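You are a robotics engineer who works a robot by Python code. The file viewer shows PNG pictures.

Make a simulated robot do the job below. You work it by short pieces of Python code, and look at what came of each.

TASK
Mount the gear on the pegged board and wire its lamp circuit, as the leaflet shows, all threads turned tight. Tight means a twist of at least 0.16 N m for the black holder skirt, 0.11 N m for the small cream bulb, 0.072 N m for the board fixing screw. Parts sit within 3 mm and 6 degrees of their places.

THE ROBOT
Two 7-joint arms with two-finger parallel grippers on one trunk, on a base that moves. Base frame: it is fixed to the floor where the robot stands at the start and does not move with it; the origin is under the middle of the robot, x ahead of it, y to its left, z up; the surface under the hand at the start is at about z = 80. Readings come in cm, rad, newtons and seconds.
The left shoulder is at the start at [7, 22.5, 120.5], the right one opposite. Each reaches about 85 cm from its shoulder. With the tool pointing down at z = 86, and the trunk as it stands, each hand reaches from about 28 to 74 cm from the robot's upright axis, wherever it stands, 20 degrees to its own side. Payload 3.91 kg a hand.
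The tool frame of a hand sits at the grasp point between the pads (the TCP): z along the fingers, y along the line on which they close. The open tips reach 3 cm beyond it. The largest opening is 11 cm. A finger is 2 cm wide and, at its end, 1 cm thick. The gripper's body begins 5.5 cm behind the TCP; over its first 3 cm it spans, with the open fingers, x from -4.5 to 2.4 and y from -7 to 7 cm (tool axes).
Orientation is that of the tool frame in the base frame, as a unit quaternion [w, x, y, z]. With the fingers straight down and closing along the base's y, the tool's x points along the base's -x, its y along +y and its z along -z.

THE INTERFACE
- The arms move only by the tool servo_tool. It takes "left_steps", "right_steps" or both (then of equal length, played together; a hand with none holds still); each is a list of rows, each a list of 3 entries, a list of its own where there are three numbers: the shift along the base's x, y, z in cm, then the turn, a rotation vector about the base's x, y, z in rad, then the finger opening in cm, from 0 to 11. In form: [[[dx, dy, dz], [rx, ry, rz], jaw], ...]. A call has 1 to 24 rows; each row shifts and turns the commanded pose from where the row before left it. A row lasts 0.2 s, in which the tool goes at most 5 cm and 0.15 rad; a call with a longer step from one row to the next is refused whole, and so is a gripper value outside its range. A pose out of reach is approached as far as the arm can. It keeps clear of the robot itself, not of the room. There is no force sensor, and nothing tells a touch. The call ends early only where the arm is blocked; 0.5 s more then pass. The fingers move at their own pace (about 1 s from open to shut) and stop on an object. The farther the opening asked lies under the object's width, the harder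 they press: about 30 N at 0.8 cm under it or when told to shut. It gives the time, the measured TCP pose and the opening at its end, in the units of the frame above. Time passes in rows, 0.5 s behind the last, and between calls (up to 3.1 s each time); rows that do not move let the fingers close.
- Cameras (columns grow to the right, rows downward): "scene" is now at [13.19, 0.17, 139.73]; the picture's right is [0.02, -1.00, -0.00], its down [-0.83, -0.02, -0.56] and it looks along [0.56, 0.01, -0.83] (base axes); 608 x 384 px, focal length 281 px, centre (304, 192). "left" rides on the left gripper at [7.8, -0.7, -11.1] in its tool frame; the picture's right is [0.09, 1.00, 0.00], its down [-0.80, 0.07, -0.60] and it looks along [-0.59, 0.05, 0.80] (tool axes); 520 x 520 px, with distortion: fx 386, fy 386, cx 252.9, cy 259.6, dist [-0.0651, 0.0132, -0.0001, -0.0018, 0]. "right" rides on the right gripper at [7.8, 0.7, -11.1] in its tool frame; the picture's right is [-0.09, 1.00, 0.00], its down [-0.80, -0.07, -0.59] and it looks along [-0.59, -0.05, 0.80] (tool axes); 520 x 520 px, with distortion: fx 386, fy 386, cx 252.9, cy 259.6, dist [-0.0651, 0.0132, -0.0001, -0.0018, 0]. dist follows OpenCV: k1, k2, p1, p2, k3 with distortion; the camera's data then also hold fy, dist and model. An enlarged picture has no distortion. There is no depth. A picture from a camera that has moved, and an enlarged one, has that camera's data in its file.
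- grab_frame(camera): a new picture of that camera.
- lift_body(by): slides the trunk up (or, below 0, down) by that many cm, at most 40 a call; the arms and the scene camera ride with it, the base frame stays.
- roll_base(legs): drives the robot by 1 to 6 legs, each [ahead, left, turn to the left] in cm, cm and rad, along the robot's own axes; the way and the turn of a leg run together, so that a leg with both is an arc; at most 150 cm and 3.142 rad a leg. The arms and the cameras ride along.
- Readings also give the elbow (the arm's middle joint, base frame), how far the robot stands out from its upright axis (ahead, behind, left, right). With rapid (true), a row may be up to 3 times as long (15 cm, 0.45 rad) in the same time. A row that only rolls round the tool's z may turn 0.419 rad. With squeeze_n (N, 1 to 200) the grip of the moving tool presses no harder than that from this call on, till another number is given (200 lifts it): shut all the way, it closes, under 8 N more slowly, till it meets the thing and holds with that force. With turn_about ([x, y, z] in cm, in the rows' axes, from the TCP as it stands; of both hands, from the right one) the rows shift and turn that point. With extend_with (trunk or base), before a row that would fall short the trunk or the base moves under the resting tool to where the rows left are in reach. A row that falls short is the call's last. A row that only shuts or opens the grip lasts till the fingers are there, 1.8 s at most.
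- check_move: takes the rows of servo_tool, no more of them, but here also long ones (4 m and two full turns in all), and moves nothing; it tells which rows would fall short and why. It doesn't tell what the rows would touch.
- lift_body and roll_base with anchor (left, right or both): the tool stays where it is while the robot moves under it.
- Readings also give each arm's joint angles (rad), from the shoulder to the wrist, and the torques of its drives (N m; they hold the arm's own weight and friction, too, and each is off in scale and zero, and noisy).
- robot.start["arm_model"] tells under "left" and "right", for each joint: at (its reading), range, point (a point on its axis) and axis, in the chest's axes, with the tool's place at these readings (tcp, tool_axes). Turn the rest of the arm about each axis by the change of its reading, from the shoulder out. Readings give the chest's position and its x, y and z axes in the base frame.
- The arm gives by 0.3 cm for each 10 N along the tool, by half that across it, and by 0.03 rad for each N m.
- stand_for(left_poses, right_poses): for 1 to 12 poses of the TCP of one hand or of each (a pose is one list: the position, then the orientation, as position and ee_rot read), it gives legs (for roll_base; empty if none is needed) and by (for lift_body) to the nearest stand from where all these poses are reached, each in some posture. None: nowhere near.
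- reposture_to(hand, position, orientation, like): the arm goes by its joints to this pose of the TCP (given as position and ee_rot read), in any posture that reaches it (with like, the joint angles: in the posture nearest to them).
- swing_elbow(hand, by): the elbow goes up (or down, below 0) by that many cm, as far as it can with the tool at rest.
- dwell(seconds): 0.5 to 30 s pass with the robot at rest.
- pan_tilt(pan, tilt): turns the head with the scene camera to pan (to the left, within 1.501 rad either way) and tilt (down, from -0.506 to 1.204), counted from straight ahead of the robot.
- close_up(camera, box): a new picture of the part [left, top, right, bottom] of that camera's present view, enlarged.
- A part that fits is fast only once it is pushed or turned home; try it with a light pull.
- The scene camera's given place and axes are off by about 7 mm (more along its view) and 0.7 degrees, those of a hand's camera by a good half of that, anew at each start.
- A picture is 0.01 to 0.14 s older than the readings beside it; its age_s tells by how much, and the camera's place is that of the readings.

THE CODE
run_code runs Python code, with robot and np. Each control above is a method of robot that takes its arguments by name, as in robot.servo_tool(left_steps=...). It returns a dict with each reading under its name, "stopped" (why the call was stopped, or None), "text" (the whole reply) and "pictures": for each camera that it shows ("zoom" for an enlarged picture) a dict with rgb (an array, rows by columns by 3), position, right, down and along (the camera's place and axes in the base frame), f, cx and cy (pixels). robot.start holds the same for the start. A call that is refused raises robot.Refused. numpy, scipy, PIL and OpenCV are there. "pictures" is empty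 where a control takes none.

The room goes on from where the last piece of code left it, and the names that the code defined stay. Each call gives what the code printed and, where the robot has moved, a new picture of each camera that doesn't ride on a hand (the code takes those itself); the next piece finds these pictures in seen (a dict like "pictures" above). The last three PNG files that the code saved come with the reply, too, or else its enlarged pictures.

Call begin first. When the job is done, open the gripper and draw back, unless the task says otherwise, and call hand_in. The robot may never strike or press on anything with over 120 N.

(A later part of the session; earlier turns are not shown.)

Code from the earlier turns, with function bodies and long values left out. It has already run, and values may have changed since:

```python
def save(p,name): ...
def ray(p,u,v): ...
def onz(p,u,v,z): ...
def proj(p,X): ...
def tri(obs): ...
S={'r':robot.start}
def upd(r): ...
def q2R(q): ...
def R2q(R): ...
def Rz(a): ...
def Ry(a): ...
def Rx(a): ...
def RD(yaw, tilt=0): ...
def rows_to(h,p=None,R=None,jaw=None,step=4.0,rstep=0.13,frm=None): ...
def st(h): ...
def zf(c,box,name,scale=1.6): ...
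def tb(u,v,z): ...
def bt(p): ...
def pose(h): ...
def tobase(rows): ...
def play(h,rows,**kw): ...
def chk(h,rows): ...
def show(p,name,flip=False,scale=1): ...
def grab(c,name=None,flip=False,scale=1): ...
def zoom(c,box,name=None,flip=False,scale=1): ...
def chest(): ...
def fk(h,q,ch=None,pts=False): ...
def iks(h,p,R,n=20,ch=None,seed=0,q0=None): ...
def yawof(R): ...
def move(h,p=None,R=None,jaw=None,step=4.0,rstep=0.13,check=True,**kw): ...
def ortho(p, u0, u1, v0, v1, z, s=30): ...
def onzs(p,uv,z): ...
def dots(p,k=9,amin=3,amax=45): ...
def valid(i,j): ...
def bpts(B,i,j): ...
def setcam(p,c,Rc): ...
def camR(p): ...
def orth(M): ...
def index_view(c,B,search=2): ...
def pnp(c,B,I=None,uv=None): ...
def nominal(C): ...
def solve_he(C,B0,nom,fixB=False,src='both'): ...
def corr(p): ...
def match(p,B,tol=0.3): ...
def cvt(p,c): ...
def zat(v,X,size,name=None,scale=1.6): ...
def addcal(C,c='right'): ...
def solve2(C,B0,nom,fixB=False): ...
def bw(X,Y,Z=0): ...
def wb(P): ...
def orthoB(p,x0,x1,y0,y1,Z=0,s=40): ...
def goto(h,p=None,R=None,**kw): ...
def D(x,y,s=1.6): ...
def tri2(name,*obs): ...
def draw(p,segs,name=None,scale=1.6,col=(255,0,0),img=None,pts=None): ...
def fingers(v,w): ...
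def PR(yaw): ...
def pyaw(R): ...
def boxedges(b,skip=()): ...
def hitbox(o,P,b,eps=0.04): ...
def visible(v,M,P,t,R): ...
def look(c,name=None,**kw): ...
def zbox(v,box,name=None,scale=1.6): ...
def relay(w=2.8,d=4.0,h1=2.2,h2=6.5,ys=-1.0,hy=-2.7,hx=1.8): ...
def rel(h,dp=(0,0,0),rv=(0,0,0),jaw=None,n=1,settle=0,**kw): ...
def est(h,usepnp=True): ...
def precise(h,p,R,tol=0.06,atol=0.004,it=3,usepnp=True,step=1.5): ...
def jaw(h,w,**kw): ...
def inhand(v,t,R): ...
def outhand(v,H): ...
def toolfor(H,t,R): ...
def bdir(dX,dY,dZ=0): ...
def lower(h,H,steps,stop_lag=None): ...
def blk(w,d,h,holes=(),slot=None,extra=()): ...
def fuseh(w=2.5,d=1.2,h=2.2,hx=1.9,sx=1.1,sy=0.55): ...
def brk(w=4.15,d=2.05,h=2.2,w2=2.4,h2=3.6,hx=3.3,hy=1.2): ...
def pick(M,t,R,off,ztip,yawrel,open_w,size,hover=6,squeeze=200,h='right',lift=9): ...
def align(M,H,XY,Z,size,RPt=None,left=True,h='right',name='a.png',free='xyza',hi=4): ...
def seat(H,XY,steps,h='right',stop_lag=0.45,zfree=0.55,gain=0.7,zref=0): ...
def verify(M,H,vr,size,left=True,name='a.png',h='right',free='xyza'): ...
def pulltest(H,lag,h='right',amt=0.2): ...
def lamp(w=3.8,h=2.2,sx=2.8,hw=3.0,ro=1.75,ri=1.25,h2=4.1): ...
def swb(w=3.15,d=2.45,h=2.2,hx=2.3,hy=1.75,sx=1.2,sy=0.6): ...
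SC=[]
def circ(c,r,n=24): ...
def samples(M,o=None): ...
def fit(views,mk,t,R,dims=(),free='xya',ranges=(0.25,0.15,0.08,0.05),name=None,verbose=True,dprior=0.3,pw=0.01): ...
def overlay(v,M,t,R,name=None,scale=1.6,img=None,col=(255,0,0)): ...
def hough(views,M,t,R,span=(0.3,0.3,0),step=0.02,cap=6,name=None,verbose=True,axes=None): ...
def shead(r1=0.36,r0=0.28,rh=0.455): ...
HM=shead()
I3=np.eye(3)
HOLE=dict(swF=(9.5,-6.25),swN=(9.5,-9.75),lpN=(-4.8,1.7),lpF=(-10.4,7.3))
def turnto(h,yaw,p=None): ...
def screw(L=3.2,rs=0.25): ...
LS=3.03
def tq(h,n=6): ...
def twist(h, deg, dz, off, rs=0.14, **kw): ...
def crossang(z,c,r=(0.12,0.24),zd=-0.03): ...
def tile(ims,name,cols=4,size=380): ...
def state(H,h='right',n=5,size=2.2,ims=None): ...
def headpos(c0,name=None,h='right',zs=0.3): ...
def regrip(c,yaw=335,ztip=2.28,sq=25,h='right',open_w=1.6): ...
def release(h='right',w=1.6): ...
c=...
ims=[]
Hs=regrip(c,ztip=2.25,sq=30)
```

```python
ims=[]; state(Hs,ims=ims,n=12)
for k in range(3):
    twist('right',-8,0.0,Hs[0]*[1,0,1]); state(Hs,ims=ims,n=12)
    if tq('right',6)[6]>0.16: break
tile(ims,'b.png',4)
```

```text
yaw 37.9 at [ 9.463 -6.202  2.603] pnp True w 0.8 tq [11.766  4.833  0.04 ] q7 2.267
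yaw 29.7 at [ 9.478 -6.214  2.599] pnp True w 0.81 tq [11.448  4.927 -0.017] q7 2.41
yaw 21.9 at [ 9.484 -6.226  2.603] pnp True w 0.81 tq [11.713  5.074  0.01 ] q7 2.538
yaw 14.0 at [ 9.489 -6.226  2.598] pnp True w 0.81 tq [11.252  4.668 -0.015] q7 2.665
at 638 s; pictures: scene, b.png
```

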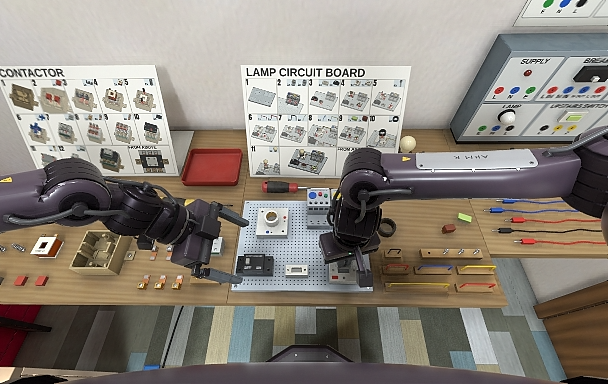

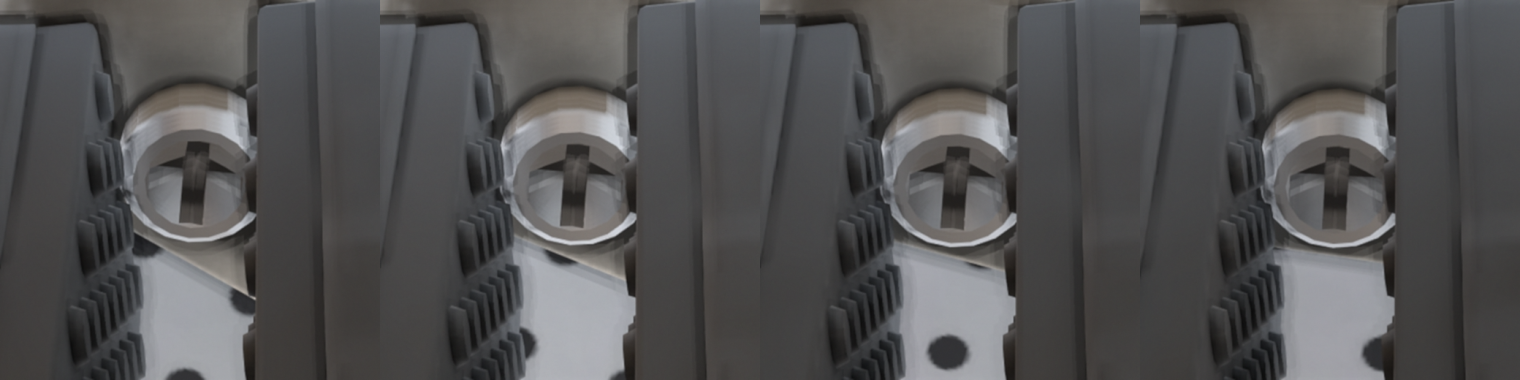

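```python
release(); c=headpos(c-[0,0,0.06],'a.png')
ims=[]
Hs=regrip(c,ztip=2.25,sq=30); state(Hs,ims=ims,n=8)
for k in range(7):
    twist('right',-15,0.0,Hs[0]*[1,0,1]); state(Hs,ims=ims,n=8)
    if tq('right',4)[6]>0.16: break
tile(ims,'b.png',4)
```

```text
width 1.5
head [ 9.49  -6.245  2.55 ]
right precise err [0.016 0.044 0.016] [ 0.003 -0.003  0.003] pnp True it 1
right precise err [0.004 0.005 0.014] [-0.001  0.002 -0.002] pnp True it 2
width 0.8
in tool [-0.001 -0.009  2.702]
yaw 335.2 at [ 9.49  -6.245  2.55 ] pnp True w 0.8 tq [13.431  4.613 -0.024] q7 -2.721
yaw 320.0 at [ 9.493 -6.245  2.545] pnp True w 0.8 tq [13.37   5.154 -0.033] q7 -2.478
yaw 304.9 at [ 9.491 -6.249  2.543] pnp True w 0.78 tq [14.9    5.979 -0.038] q7 -2.274
yaw 290.0 at [ 9.564 -6.217  2.544] pnp True w 0.77 tq [13.644  5.898 -0.04 ] q7 -2.03
yaw 274.9 at [ 9.573 -6.235  2.547] pnp True w 0.79 tq [14.498  6.275 -0.024] q7 -1.784
yaw 260.2 at [ 9.57  -6.259  2.545] pnp True w 0.79 tq [13.68   7.074 -0.016] q7 -1.541
yaw 245.1 at [ 9.513 -6.252  2.543] pnp True w 0.79 tq [13.589  5.114 -0.013] q7 -1.295
yaw 230.2 at [ 9.583 -6.318  2.542] pnp True w 0.81 tq [14.474  6.205 -0.021] q7 -1.056
at 708 s; pictures: scene, a.png, b.png
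```

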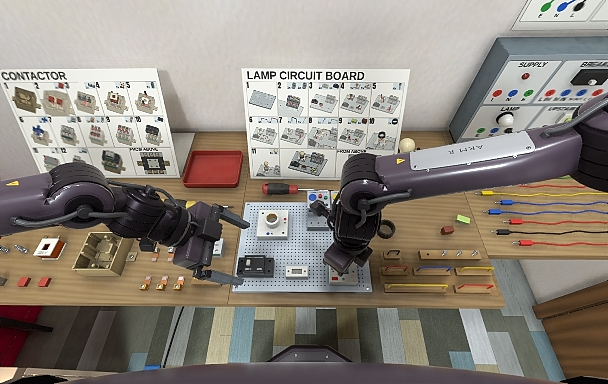

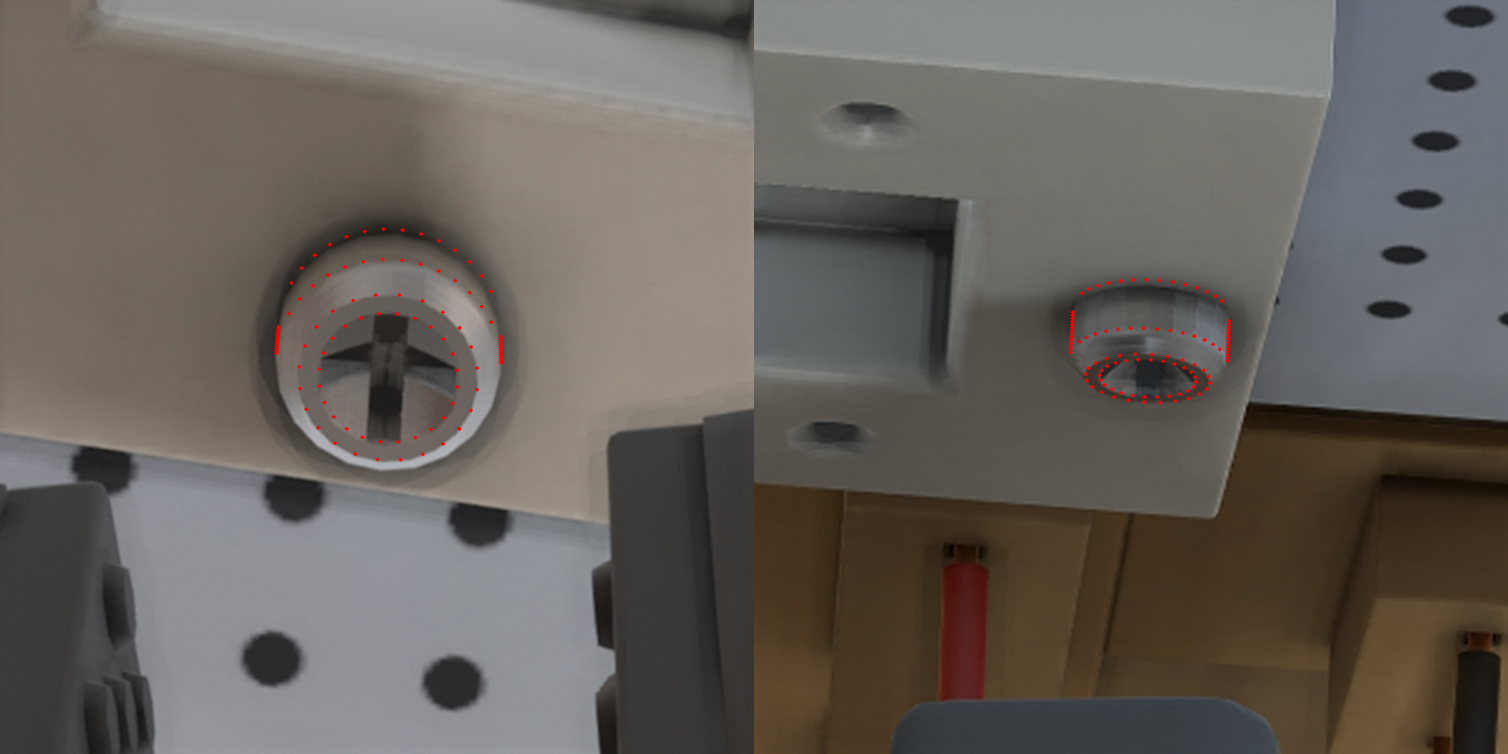

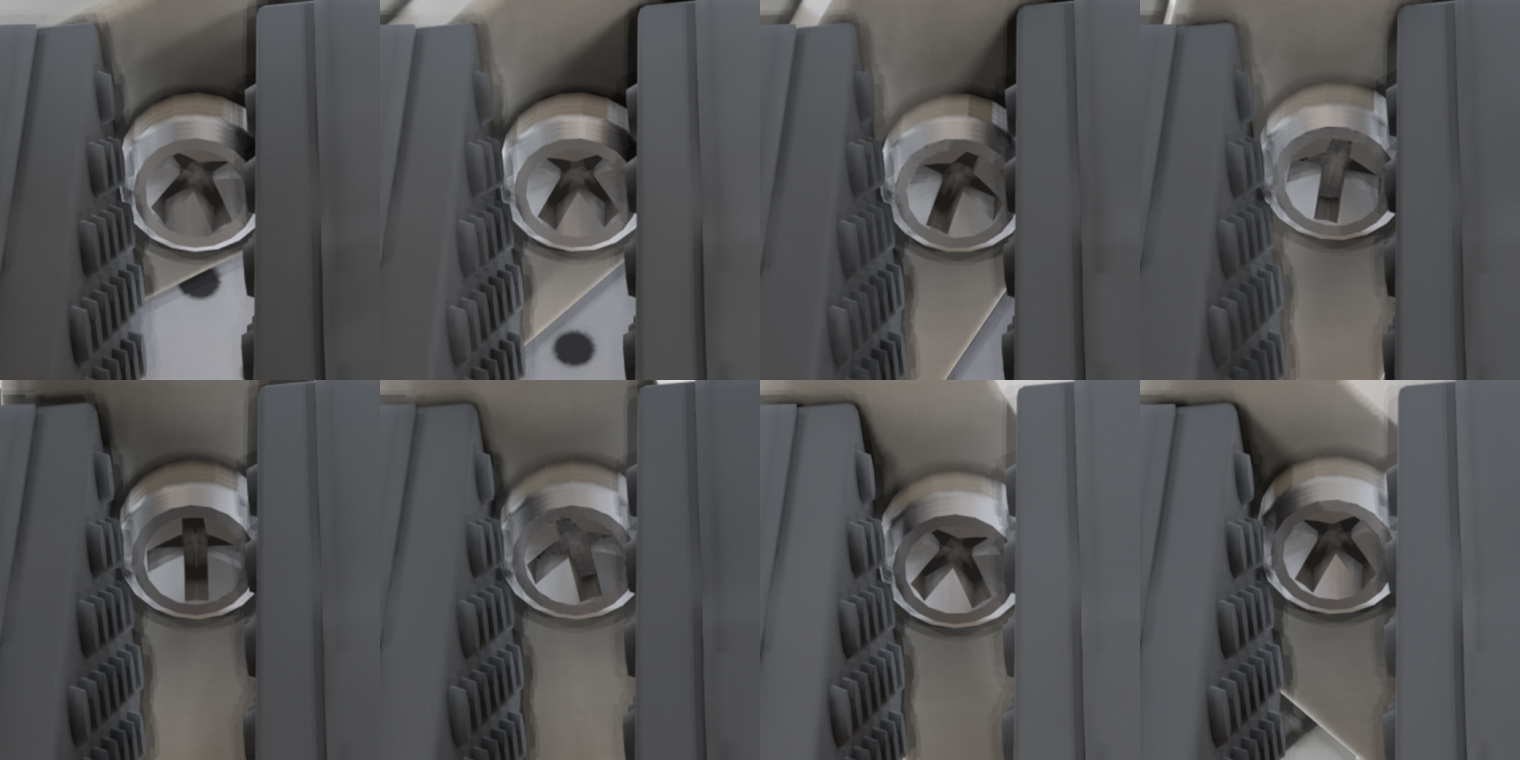

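```python
A=[];Bq=[]
for k in range(12):
    r=rel('right',rv=[0,0,-0.06]); A.append(r['right_joint torques'][6]); Bq.append(upd(robot.dwell(seconds=0.5))['right_joint torques'][6])
print('right after',np.mean(A),A); print('later',np.mean(Bq),Bq)
A=[]
for k in range(10):
    r=rel('right',rv=[0,0,-0.008]); A.append(r['right_joint torques'][6])
print('tiny steps',np.mean(A),A)
ims=[]; state(Hs,ims=ims,n=4); tile(ims,'b.png',1)
```

```text
right after 0.03416666666666667 [0.08, -0.09, 0.05, 0.04, 0.05, 0.05, 0.05, 0.04, 0.01, 0.05, 0.05, 0.03]
later -0.015833333333333335 [0.02, -0.07, -0.04, 0.01, -0.04, 0.03, -0.02, -0.09, 0.0, 0.0, 0.01, 0.0]
tiny steps 0.048999999999999995 [-0.04, 0.09, 0.03, 0.1, 0.03, 0.06, 0.01, 0.05, 0.11, 0.05]
yaw 184.1 at [ 9.49  -6.286  2.54 ] pnp True w 0.8 tq [15.025  6.52  -0.005] q7 -0.293
at 727 s; pictures: scene, b.png
```

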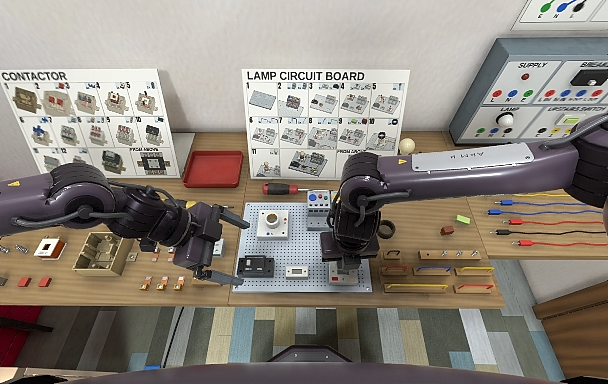

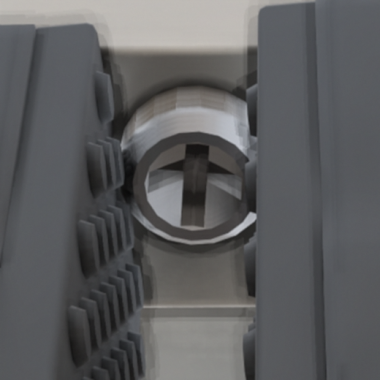

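```python
vr=lower('right',Hs,[-0.1]*10)
release()
A=[];Bq=[]
for k in range(12):
    r=rel('right',rv=[0,0,-0.06]); A.append(r['right_joint torques'][6]); Bq.append(upd(robot.dwell(seconds=0.5))['right_joint torques'][6])
print('free right after',np.mean(A),A); print('later',np.mean(Bq),Bq)
A=[]
for k in range(10):
    r=rel('right',rv=[0,0,-0.008]); A.append(r['right_joint torques'][6])
print('free tiny steps',np.mean(A),A)
c=headpos(c,'a.png')
```

```text
cmd 2.64 at [ 9.49  -6.283  2.541] yaw -60.46 up [ 0.003 -0.001] lag -0.1 pnp True w 0.8 tq [14.99, 2.14, 6.47, 2.5]
cmd 2.74 at [ 9.49  -6.282  2.543] yaw -60.46 up [ 0.002 -0.001] lag -0.2 pnp True w 0.8 tq [15.71, 1.85, 7.19, 2.77]
cmd 2.84 at [ 9.49  -6.283  2.543] yaw -60.43 up [ 0.004 -0.001] lag -0.3 pnp True w 0.8 tq [16.33, 2.04, 7.94, 2.37]
cmd 2.94 at [ 9.49  -6.284  2.546] yaw -60.49 up [ 0.003 -0.001] lag -0.39 pnp True w 0.8 tq [16.78, 2.29, 7.96, 3.63]
cmd 3.04 at [ 9.49  -6.282  2.549] yaw -60.47 up [ 0.004 -0.001] lag -0.49 pnp True w 0.8 tq [17.83, 1.98, 8.81, 2.74]
cmd 3.14 at [ 9.491 -6.281  2.55 ] yaw -60.47 up [ 0.005 -0.002] lag -0.59 pnp True w 0.8 tq [18.48, 2.55, 9.29, 3.59]
cmd 3.24 at [ 9.492 -6.28   2.6  ] yaw -60.47 up [ 0.005 -0.002] lag -0.64 pnp True w 0.76 tq [19.02, 2.55, 9.47, 3.89]
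cmd 3.34 at [ 9.49  -6.278  2.662] yaw -60.5 up [ 0.005 -0.001] lag -0.68 pnp True w 0.75 tq [19.09, 2.62, 9.57, 3.85]
cmd 3.44 at [ 9.6   -6.251  3.383] yaw -60.4 up [0.001 0.003] lag -0.06 pnp True w 0.0 tq [13.63, 0.17, 6.73, 2.99]
cmd 3.54 at [ 9.599 -6.248  3.512] yaw -60.39 up [0.001 0.003] lag -0.03 pnp True w 0.0 tq [14.07, 1.07, 6.92, 3.2]
width 1.6
free right after 0.0008333333333333335 [0.0, 0.01, -0.07, 0.04, 0.0, 0.03, -0.06, 0.02, 0.01, 0.03, 0.0, 0.0]
later -0.04750000000000001 [-0.04, -0.04, -0.05, -0.05, -0.05, -0.05, -0.03, -0.04, -0.05, -0.05, -0.06, -0.06]
free tiny steps 0.009000000000000001 [0.02, 0.01, 0.02, 0.02, -0.06, 0.0, 0.04, 0.01, 0.01, 0.02]
head [ 9.49  -6.24   2.565]
at 752 s; pictures: scene, a.png
```

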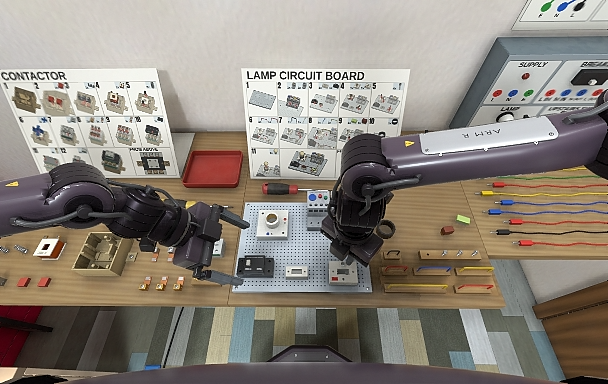

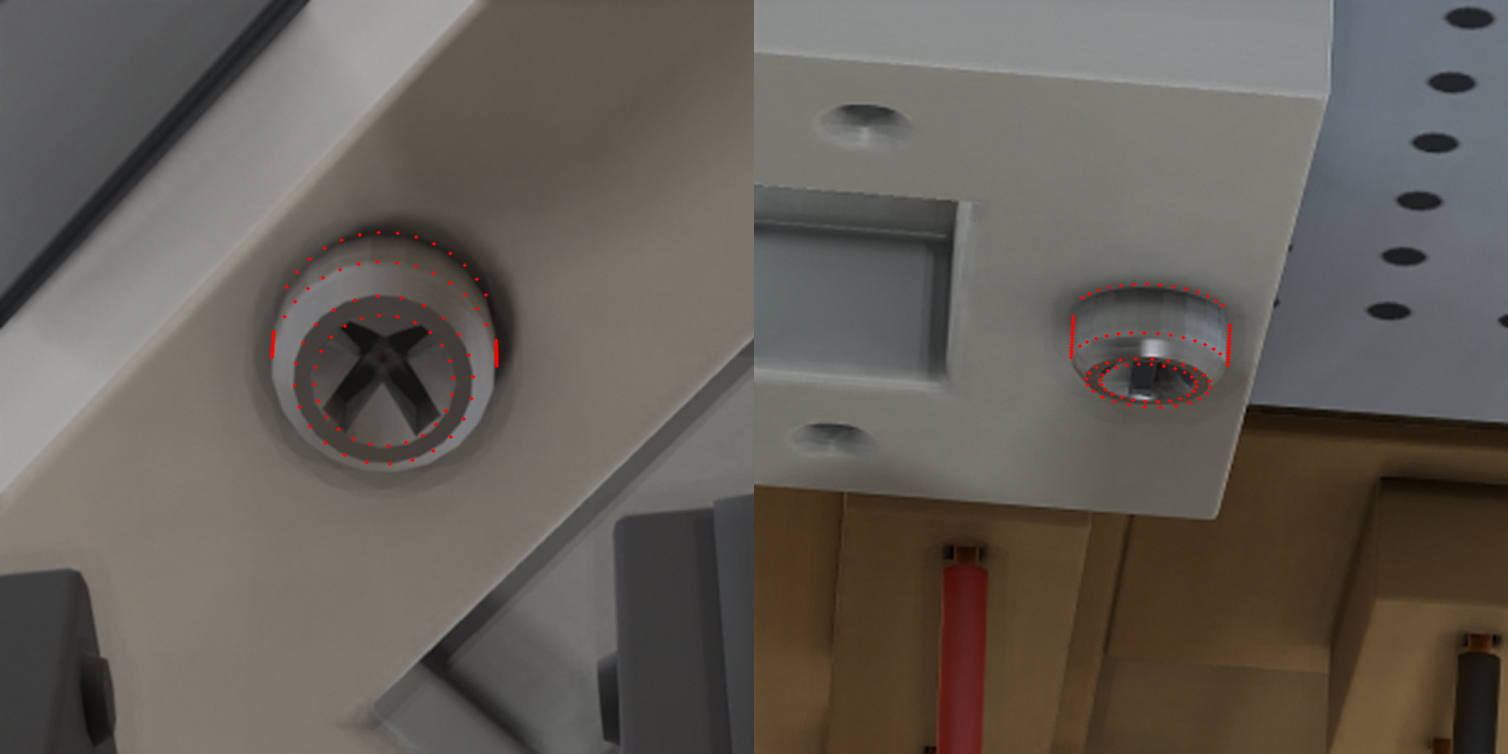

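```python
def pickscrew(c0):
    move('right',pose('right')[0]*[1,1,0]+[0,0,96],None); turnto('right',90,[47,18,96])
    move('right',[c0[0],c0[1],93],RD(90),jaw=2.0); move('right',[c0[0],c0[1],87.5],RD(90),step=2); upd(robot.dwell(seconds=0.5))
    c=np.array([c0[0],c0[1],83.30]); v=look('right',verbose=False); c=hough([zat(v,c,3.5)],HM,c,I3)
    v=precise('right',[c[0],c[1],c[2]-0.56+3],RD(90),it=2,tol=0.08,atol=0.007,step=1)
    c=hough([zat(v,c,3.5)],HM,c,I3); d=v['tR'].T@(c-v['tp']); print('in tool',d); assert np.abs(d[:2]).max()<0.25
    jaw('right',0,squeeze_n=22); upd(robot.dwell(seconds=0.5))
    v=look('right',verbose=False); c=hough([zat(v,c,3.5)],HM,c,I3); H=inhand(v,c,I3)
    rel('right',[0,0,2.4],n=8); rel('right',[0,0,4],n=3,settle=1)
    v=look('right',verbose=False); t,R=outhand(v,H); z=zat(v,t-[0,0,1.3],4); c=hough([z],HM,t,R,name='b.png'); H=inhand(v,c,R); print('held',H[0],S['r']['right_grip_width'])
    assert 0.7<S['r']['right_grip_width']<0.95
    return H
def overhole(H,XY,yaw=330):
    move('right',[47,14,96],RD(90)); turnto('right',yaw,bw(XY[0],XY[1],14))
    move('right',bw(XY[0],XY[1],10),RD(yaw),step=2)
    vr=precise('right',bw(XY[0],XY[1],2.2+0.8+3.03+2.42),RD(yaw),it=2,atol=0.005); vl=look('left')
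    t,R=outhand(vr,H); zr=zat(vr,t-[0,0,2],5); zl=zat(vl,t-[0,0,2],6)
    t1,R1,_=fit([zr,zl],lambda:screw(2.933,0.252),t,R,free='xyzrp',ranges=(.15,.1,.06,.04,.03),name='a.png',pw=0.003)
    print('tip',wb(t1-R1[:,2]*LS),'in tool',inhand(vr,t1,R1)[0],vr['tR'].T@R1[:,2])
    return inhand(vr,t1,R1),inhand(vr,t1-R1[:,2]*LS,R1)
H=pickscrew(SC[1]); Hs,Ht=overhole(H,HOLE['swN']); st('right')
```

```text
hough [47.592  3.117 83.3  ] shift [-0.045  0.     0.   ] score 0.42
right precise err [-0.082 -0.074 -0.001] [-0.001 -0.     0.   ] pnp False it 2
hough [47.627  3.062 83.3  ] shift [ 0.035 -0.055  0.   ] score 0.4
in tool [0.131 0.047 2.441]
width 0.81
hough [47.667  3.027 83.3  ] shift [ 0.04  -0.035  0.   ] score 0.49
hough [47.69   3.252 89.679] shift [ 0.01  -0.005  0.   ] score 0.52
held [ 0.11  -0.005  2.477] 0.81
right precise err [-0.033 -0.007  0.013] [0.002 0.005 0.004] pnp True it 2
pnp n 242 rms 0.09 d [ 0.033  0.001 -0.043 -0.    -0.001 -0.   ]
left tool [43.96  50.984 94.915] yaw -89.91 z [ 0.004 -0.62  -0.785] w 11.0
fit t [41.138 27.923 87.31 ] yaw -30.21 up [-0.014 -0.017  1.   ] dims [] n 81 med 0.0029
tip [ 9.402 -9.747  2.916] in tool [ 0.096 -0.005  2.492] [-0.002 -0.022 -1.   ]
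right t 776.0 p [41.3  27.85 89.79] z [ 0.008 -0.003 -1.   ] yaw -30.3 w 0.81 q [ 1.75  0.35 -2.22  2.1  -0.98 -0.14 -2.53] tq [12.78, 0.97, 5.5, 1.97, 0.14, 0.01, 0.0]
at 776 s; pictures: scene, b.png, a.png
```

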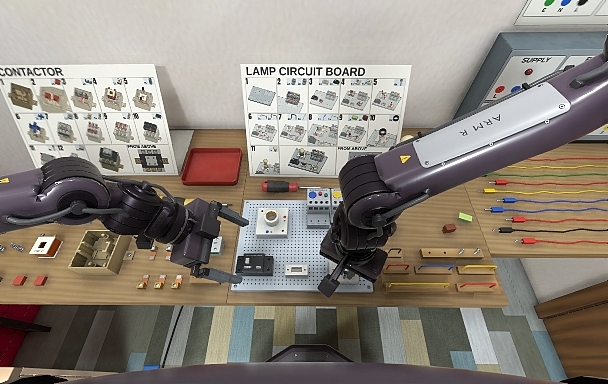

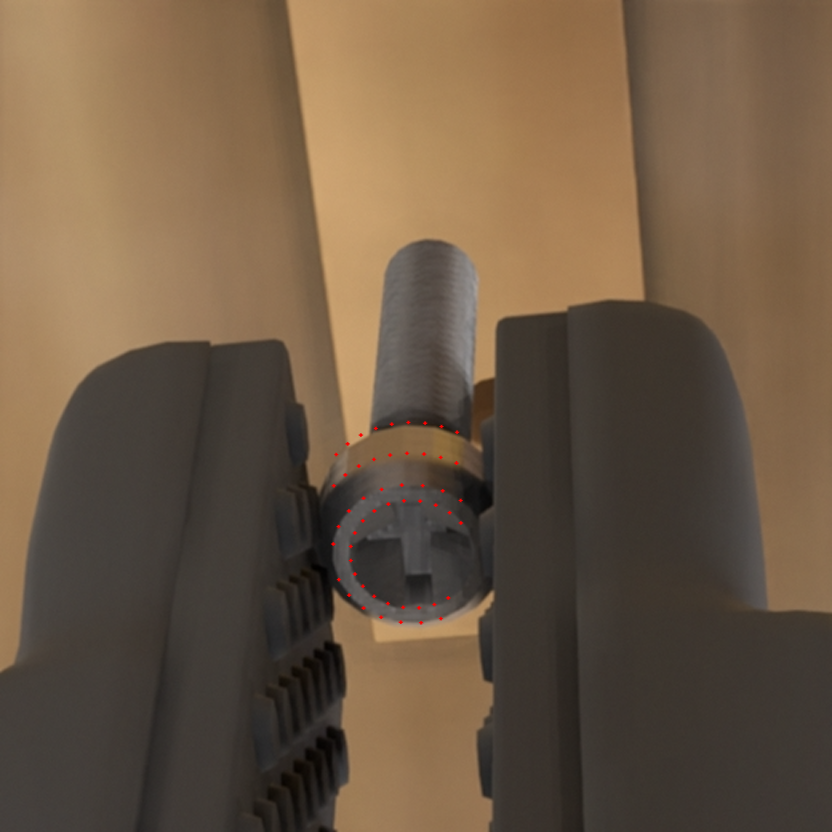

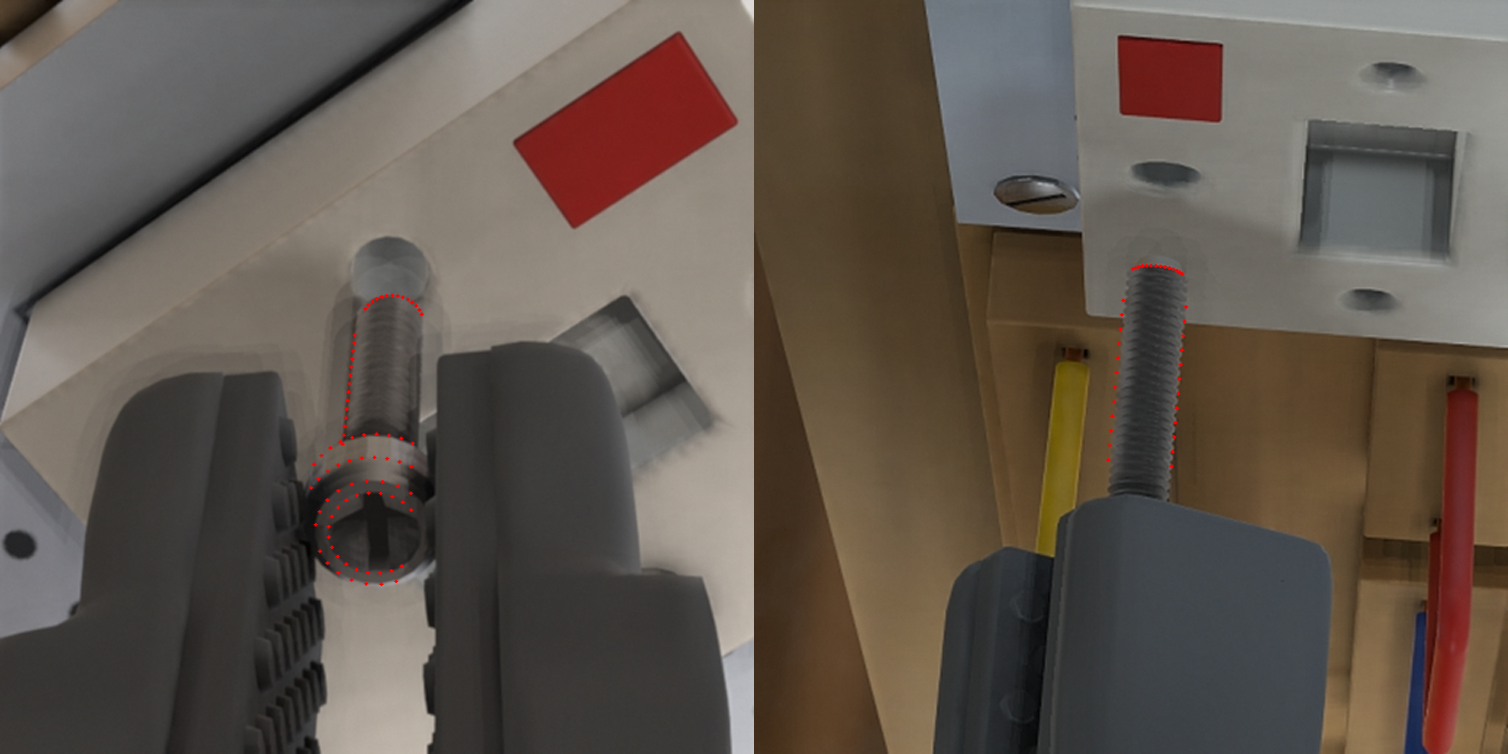

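```python
def feed(Hs,Ht,XY):
    vr,lag=seat(Ht,XY,[0.2,0.2,0.2,0.2],gain=0.7,zfree=2.15,stop_lag=0.17)
    assert lag<0.17
    Hm=((Hs[0]+Ht[0])/2,Hs[1])
    vr,lag=seat(Hm,XY,[0.3,0.5,0.5,0.4,0.3,0.15,0.12,0.1,0.1,0.1],gain=0.4,zfree=2.0,stop_lag=0.13)
    b=wb(outhand(vr,Hs)[0]); print('head at',b); assert b[2]<3.06
    return vr
def first_stroke(Hs,XY):
    twist('right',-295,0.04,Hs[0]*[1,0,1]); state(Hs,n=1)
    rel('right',[0,0,0.12]); release(); return headpos(bw(XY[0],XY[1],2.82),'a.png')
vr=feed(Hs,Ht,HOLE['swN']); c=first_stroke(Hs,HOLE['swN'])
```

```text
cmd 2.72 at [ 9.507 -9.794  2.698] yaw -29.5 up [-0.014 -0.018] lag -0.02 pnp True w 0.81 tq [12.83, 0.49, 5.57, 1.85]
cmd 2.52 at [ 9.513 -9.797  2.533] yaw -29.51 up [-0.014 -0.017] lag 0.02 pnp True w 0.81 tq [13.02, 0.57, 5.6, 1.88]
cmd 2.32 at [ 9.523 -9.681  2.295] yaw -29.5 up [-0.014 -0.018] lag -0.02 pnp True w 0.81 tq [12.88, 0.55, 5.54, 1.95]
cmd 2.12 at [ 9.474 -9.741  2.107] yaw -29.49 up [-0.015 -0.018] lag -0.01 pnp True w 0.81 tq [13.07, 1.44, 5.58, 2.0]
cmd 3.32 at [ 9.516 -9.748  3.34 ] yaw -29.51 up [-0.015 -0.018] lag 0.02 pnp True w 0.81 tq [13.27, 0.97, 5.53, 2.31]
cmd 2.82 at [ 9.507 -9.826  2.752] yaw -29.49 up [-0.014 -0.017] lag -0.07 pnp True w 0.81 tq [13.23, 1.29, 5.37, 2.26]
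cmd 2.32 at [ 9.507 -9.752  2.283] yaw -29.51 up [-0.014 -0.018] lag -0.04 pnp True w 0.81 tq [12.9, 0.8, 5.17, 2.06]
cmd 1.92 at [ 9.503 -9.751  1.913] yaw -29.52 up [-0.015 -0.018] lag -0.01 pnp True w 0.81 tq [12.84, 0.62, 5.03, 1.94]
cmd 1.62 at [ 9.499 -9.765  1.635] yaw -29.51 up [-0.015 -0.018] lag 0.01 pnp True w 0.81 tq [13.06, 0.44, 5.26, 2.19]
cmd 1.47 at [ 9.45  -9.753  1.455] yaw -29.01 up [-0.006 -0.019] lag -0.02 pnp True w 0.81 tq [14.18, 1.8, 4.48, 2.9]
cmd 1.35 at [ 9.449 -9.751  1.455] yaw -29.11 up [-0.008 -0.019] lag 0.1 pnp True w 0.81 tq [11.38, 0.73, 4.36, 1.94]
cmd 1.25 at [ 9.45  -9.751  1.453] yaw -29.12 up [-0.008 -0.018] lag 0.2 pnp True w 0.81 tq [12.17, 0.72, 4.19, 2.32]
head at [ 9.478 -9.762  2.968]
yaw 34.9 at [ 9.502 -9.751  2.853] pnp True w 0.81 tq [11.98  4.74 -0.01] q7 2.416
width 1.61
head [ 9.495 -9.74   2.815]
at 796 s; pictures: scene, a.png
```

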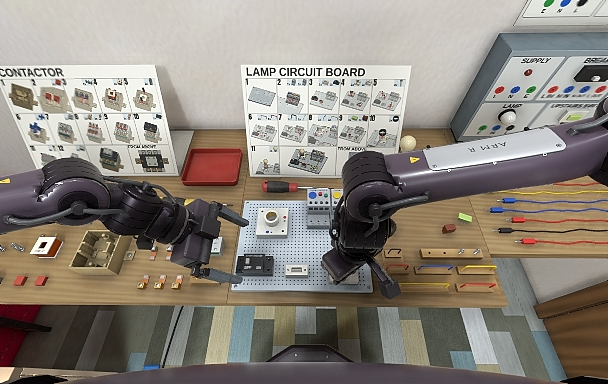

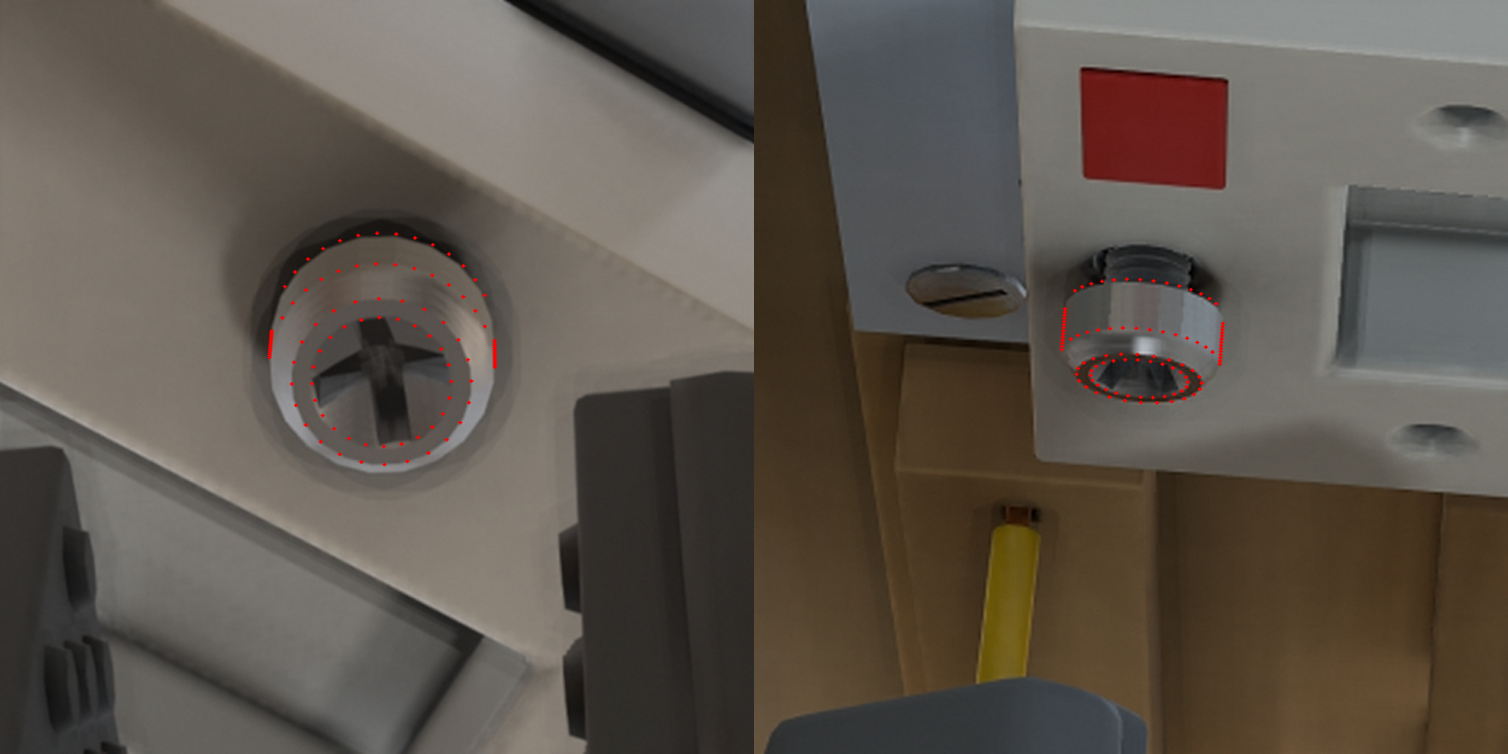

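```python
def stroke(c,deg=305,ztip=2.27,ims=None,n=1,yaw=335):
    H=regrip(c,ztip=ztip,sq=30,yaw=yaw)
    if ims is not None: state(H,ims=ims,n=1)
    for k in range(n):
        twist('right',-deg/n,0.0,H[0]*[1,0,1])
        if ims is not None: state(H,ims=ims,n=1)
    release(); return headpos(c-[0,0,0.05],'a.png',zs=0.16)
for k in range(3): c=stroke(c,ztip=2.3-0.015*k)
ims=[]; c=stroke(c,ztip=2.26,ims=ims,n=7); tile(ims,'b.png',4)
```

```text
right precise err [-0.05   0.028 -0.011] [-0.004 -0.002 -0.003] pnp True it 1
right precise err [0.027 0.002 0.004] [-0.001  0.    -0.   ] pnp True it 4
width 0.8
in tool [-0.031 -0.008  2.455]
width 1.56
head [ 9.495 -9.74   2.75 ]
right precise err [ 0.103 -0.024 -0.038] [-0.001  0.002  0.   ] pnp True it 1
right precise err [-0.001 -0.    -0.026] [ 0.001  0.    -0.   ] pnp True it 2
width 0.79
in tool [ 0.018 -0.008  2.512]
width 1.57
head [ 9.495 -9.74   2.685]
right precise err [-0.105 -0.09  -0.012] [0.    0.007 0.008] pnp True it 1
right precise err [-0.027 -0.058 -0.031] [ 0.002  0.004 -0.002] pnp True it 4
width 0.8
in tool [ 0.023 -0.012  2.571]
width 1.6
head [ 9.49  -9.74   2.615]
right precise err [0.056 0.022 0.016] [-0.003  0.     0.006] pnp True it 1
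right precise err [ 0.045 -0.     0.008] [ 0.006 -0.001 -0.004] pnp True it 1
width 0.81
in tool [-0.017 -0.006  2.69 ]
yaw 335.2 at [ 9.49  -9.739  2.616] pnp True w 0.81 tq [12.9   4.35  0.03] q7 -2.681
yaw 291.6 at [ 9.492 -9.738  2.604] pnp True w 0.81 tq [13.94  5.45 -0.05] q7 -1.976
yaw 248.0 at [ 9.494 -9.738  2.601] pnp True w 0.81 tq [13.09  5.52 -0.01] q7 -1.265
yaw 204.5 at [ 9.494 -9.75   2.586] pnp True w 0.81 tq [13.88  6.27 -0.06] q7 -0.536
yaw 160.9 at [ 9.483 -9.751  2.584] pnp True w 0.81 tq [13.5   6.32 -0.05] q7 0.182
yaw 117.3 at [ 9.48  -9.742  2.579] pnp True w 0.81 tq [13.11  6.52 -0.08] q7 0.935
yaw 73.7 at [ 9.483 -9.733  2.567] pnp True w 0.81 tq [13.19  6.61 -0.1 ] q7 1.714
yaw 30.1 at [ 9.494 -9.733  2.566] pnp True w 0.78 tq [13.14  6.55 -0.04] q7 2.47
width 1.56
head [ 9.495 -9.745  2.555]
at 901 s; pictures: scene, a.png, b.png
```

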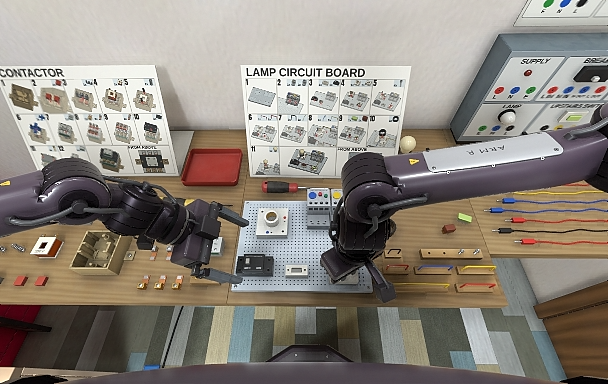

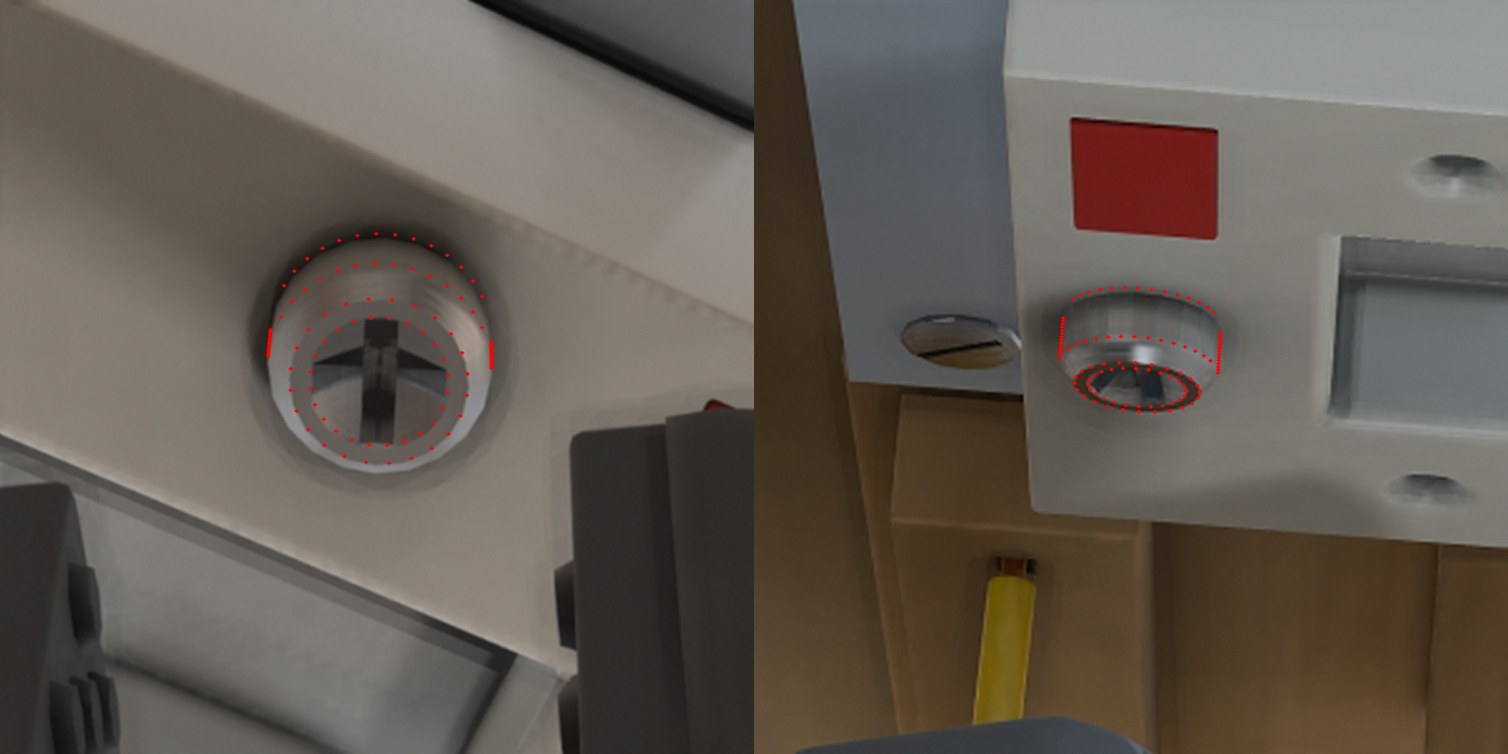

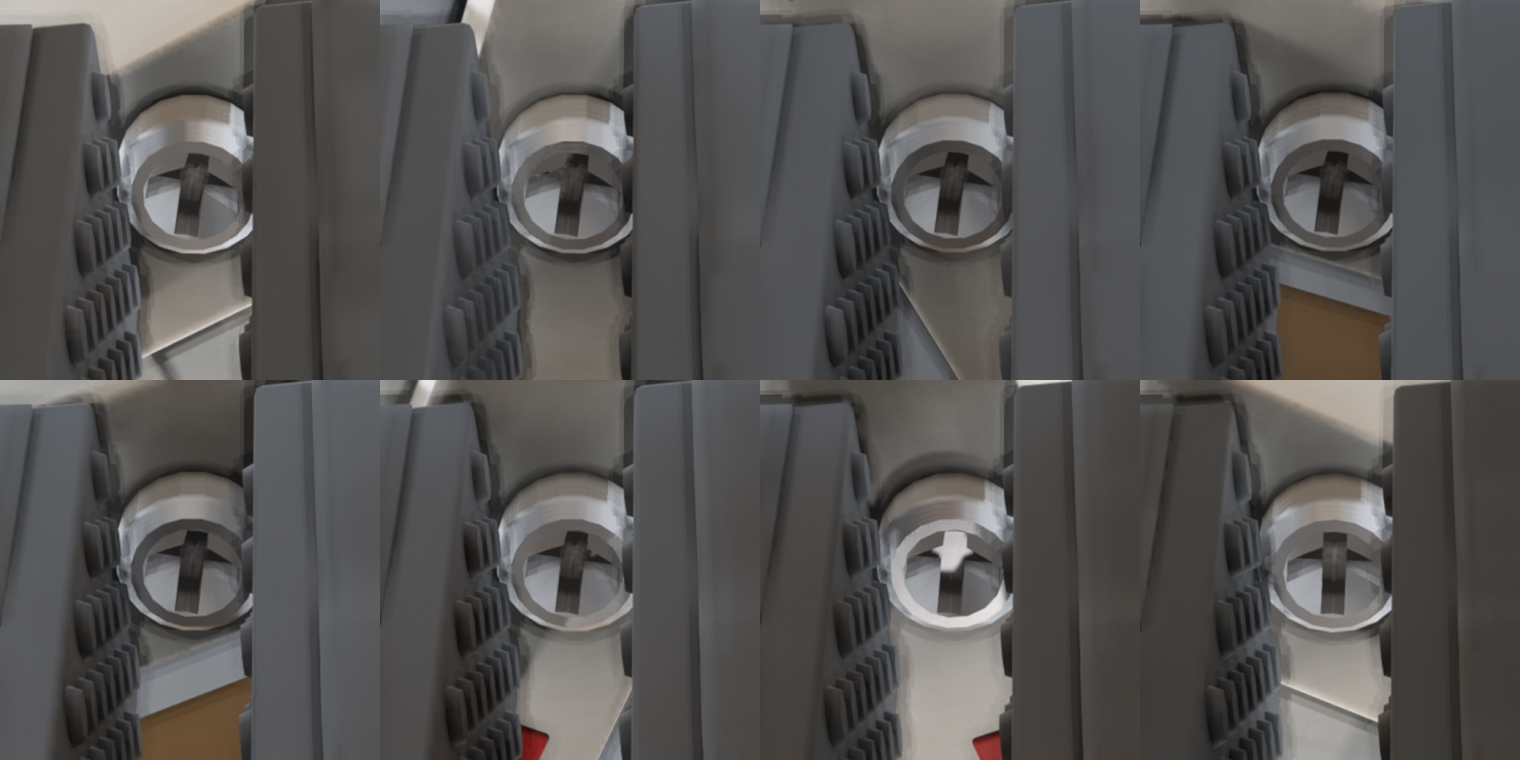

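```python
ims=[]; c=stroke(c+[0,0,0.0],deg=75,ztip=2.26,ims=ims,n=3); tile(ims,'c.png',4)
CS={'swF':bw(9.49,-6.245,2.555),'swN':c}
move('left',[50,64,97],RD(-90,35))
H=pickscrew(SC[2]); Hs,Ht=overhole(H,HOLE['lpN'],yaw=315); st('right')
```

```text
right precise err [ 0.091  0.037 -0.042] [-0.001  0.001 -0.006] pnp True it 1
right precise err [ 0.025 -0.001  0.022] [ 0.    -0.     0.003] pnp True it 1
width 0.81
in tool [ 0.035 -0.011  2.691]
yaw 334.8 at [ 9.494 -9.745  2.555] pnp True w 0.81 tq [12.62  5.52 -0.04] q7 -2.649
yaw 310.0 at [ 9.463 -9.771  2.56 ] pnp True w 0.79 tq [13.19  5.35 -0.08] q7 -2.269
yaw 284.9 at [ 9.475 -9.744  2.559] pnp True w 0.77 tq [12.86  5.58 -0.05] q7 -1.857
yaw 259.9 at [ 9.471 -9.741  2.551] pnp True w 0.77 tq [13.94  6.23  0.  ] q7 -1.457
width 1.53
head [ 9.5   -9.745  2.55 ]
hough [47.577 -0.453 83.3  ] shift [-0.015  0.025  0.   ] score 0.41
right precise err [ 0.212 -0.108  0.07 ] [-0.    -0.002 -0.001] pnp False it 2
hough [47.477 -0.473 83.3  ] shift [-0.1  -0.02  0.  ] score 0.4
in tool [ 0.128 -0.118  2.369]
width 0.84
hough [47.462 -0.503 83.3  ] shift [-0.015 -0.03   0.   ] score 0.44
hough [47.464 -0.542 89.652] shift [0.015 0.01  0.   ] score 0.46
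held [0.092 0.004 2.444] 0.84
right precise err [-0.04  -0.074  0.054] [ 0.005  0.002 -0.005] pnp True it 2
pnp n 194 rms 0.08 d [-0.023 -0.008 -0.106  0.    -0.001  0.001]
left tool [50.094 64.07  97.028] yaw -89.94 z [-0.    -0.578 -0.816] w 11.0
fit t [52.795 42.15  87.267] yaw -44.76 up [0.016 0.017 1.   ] dims [] n 97 med 0.0043
tip [-4.859  1.646  2.873] in tool [0.069 0.001 2.493] [-0.005  0.021 -1.   ]
right t 950.8 p [52.78 42.12 89.77] z [ 0.001 -0.004 -1.   ] yaw -44.7 w 0.84 q [ 1.75 -0.15 -2.22  1.42 -0.92  0.26 -2.34] tq [16.21, 2.66, 5.8, -0.83, 0.16, 0.03, -0.03]
at 951 s; pictures: scene, c.png, b.png, a.png
```

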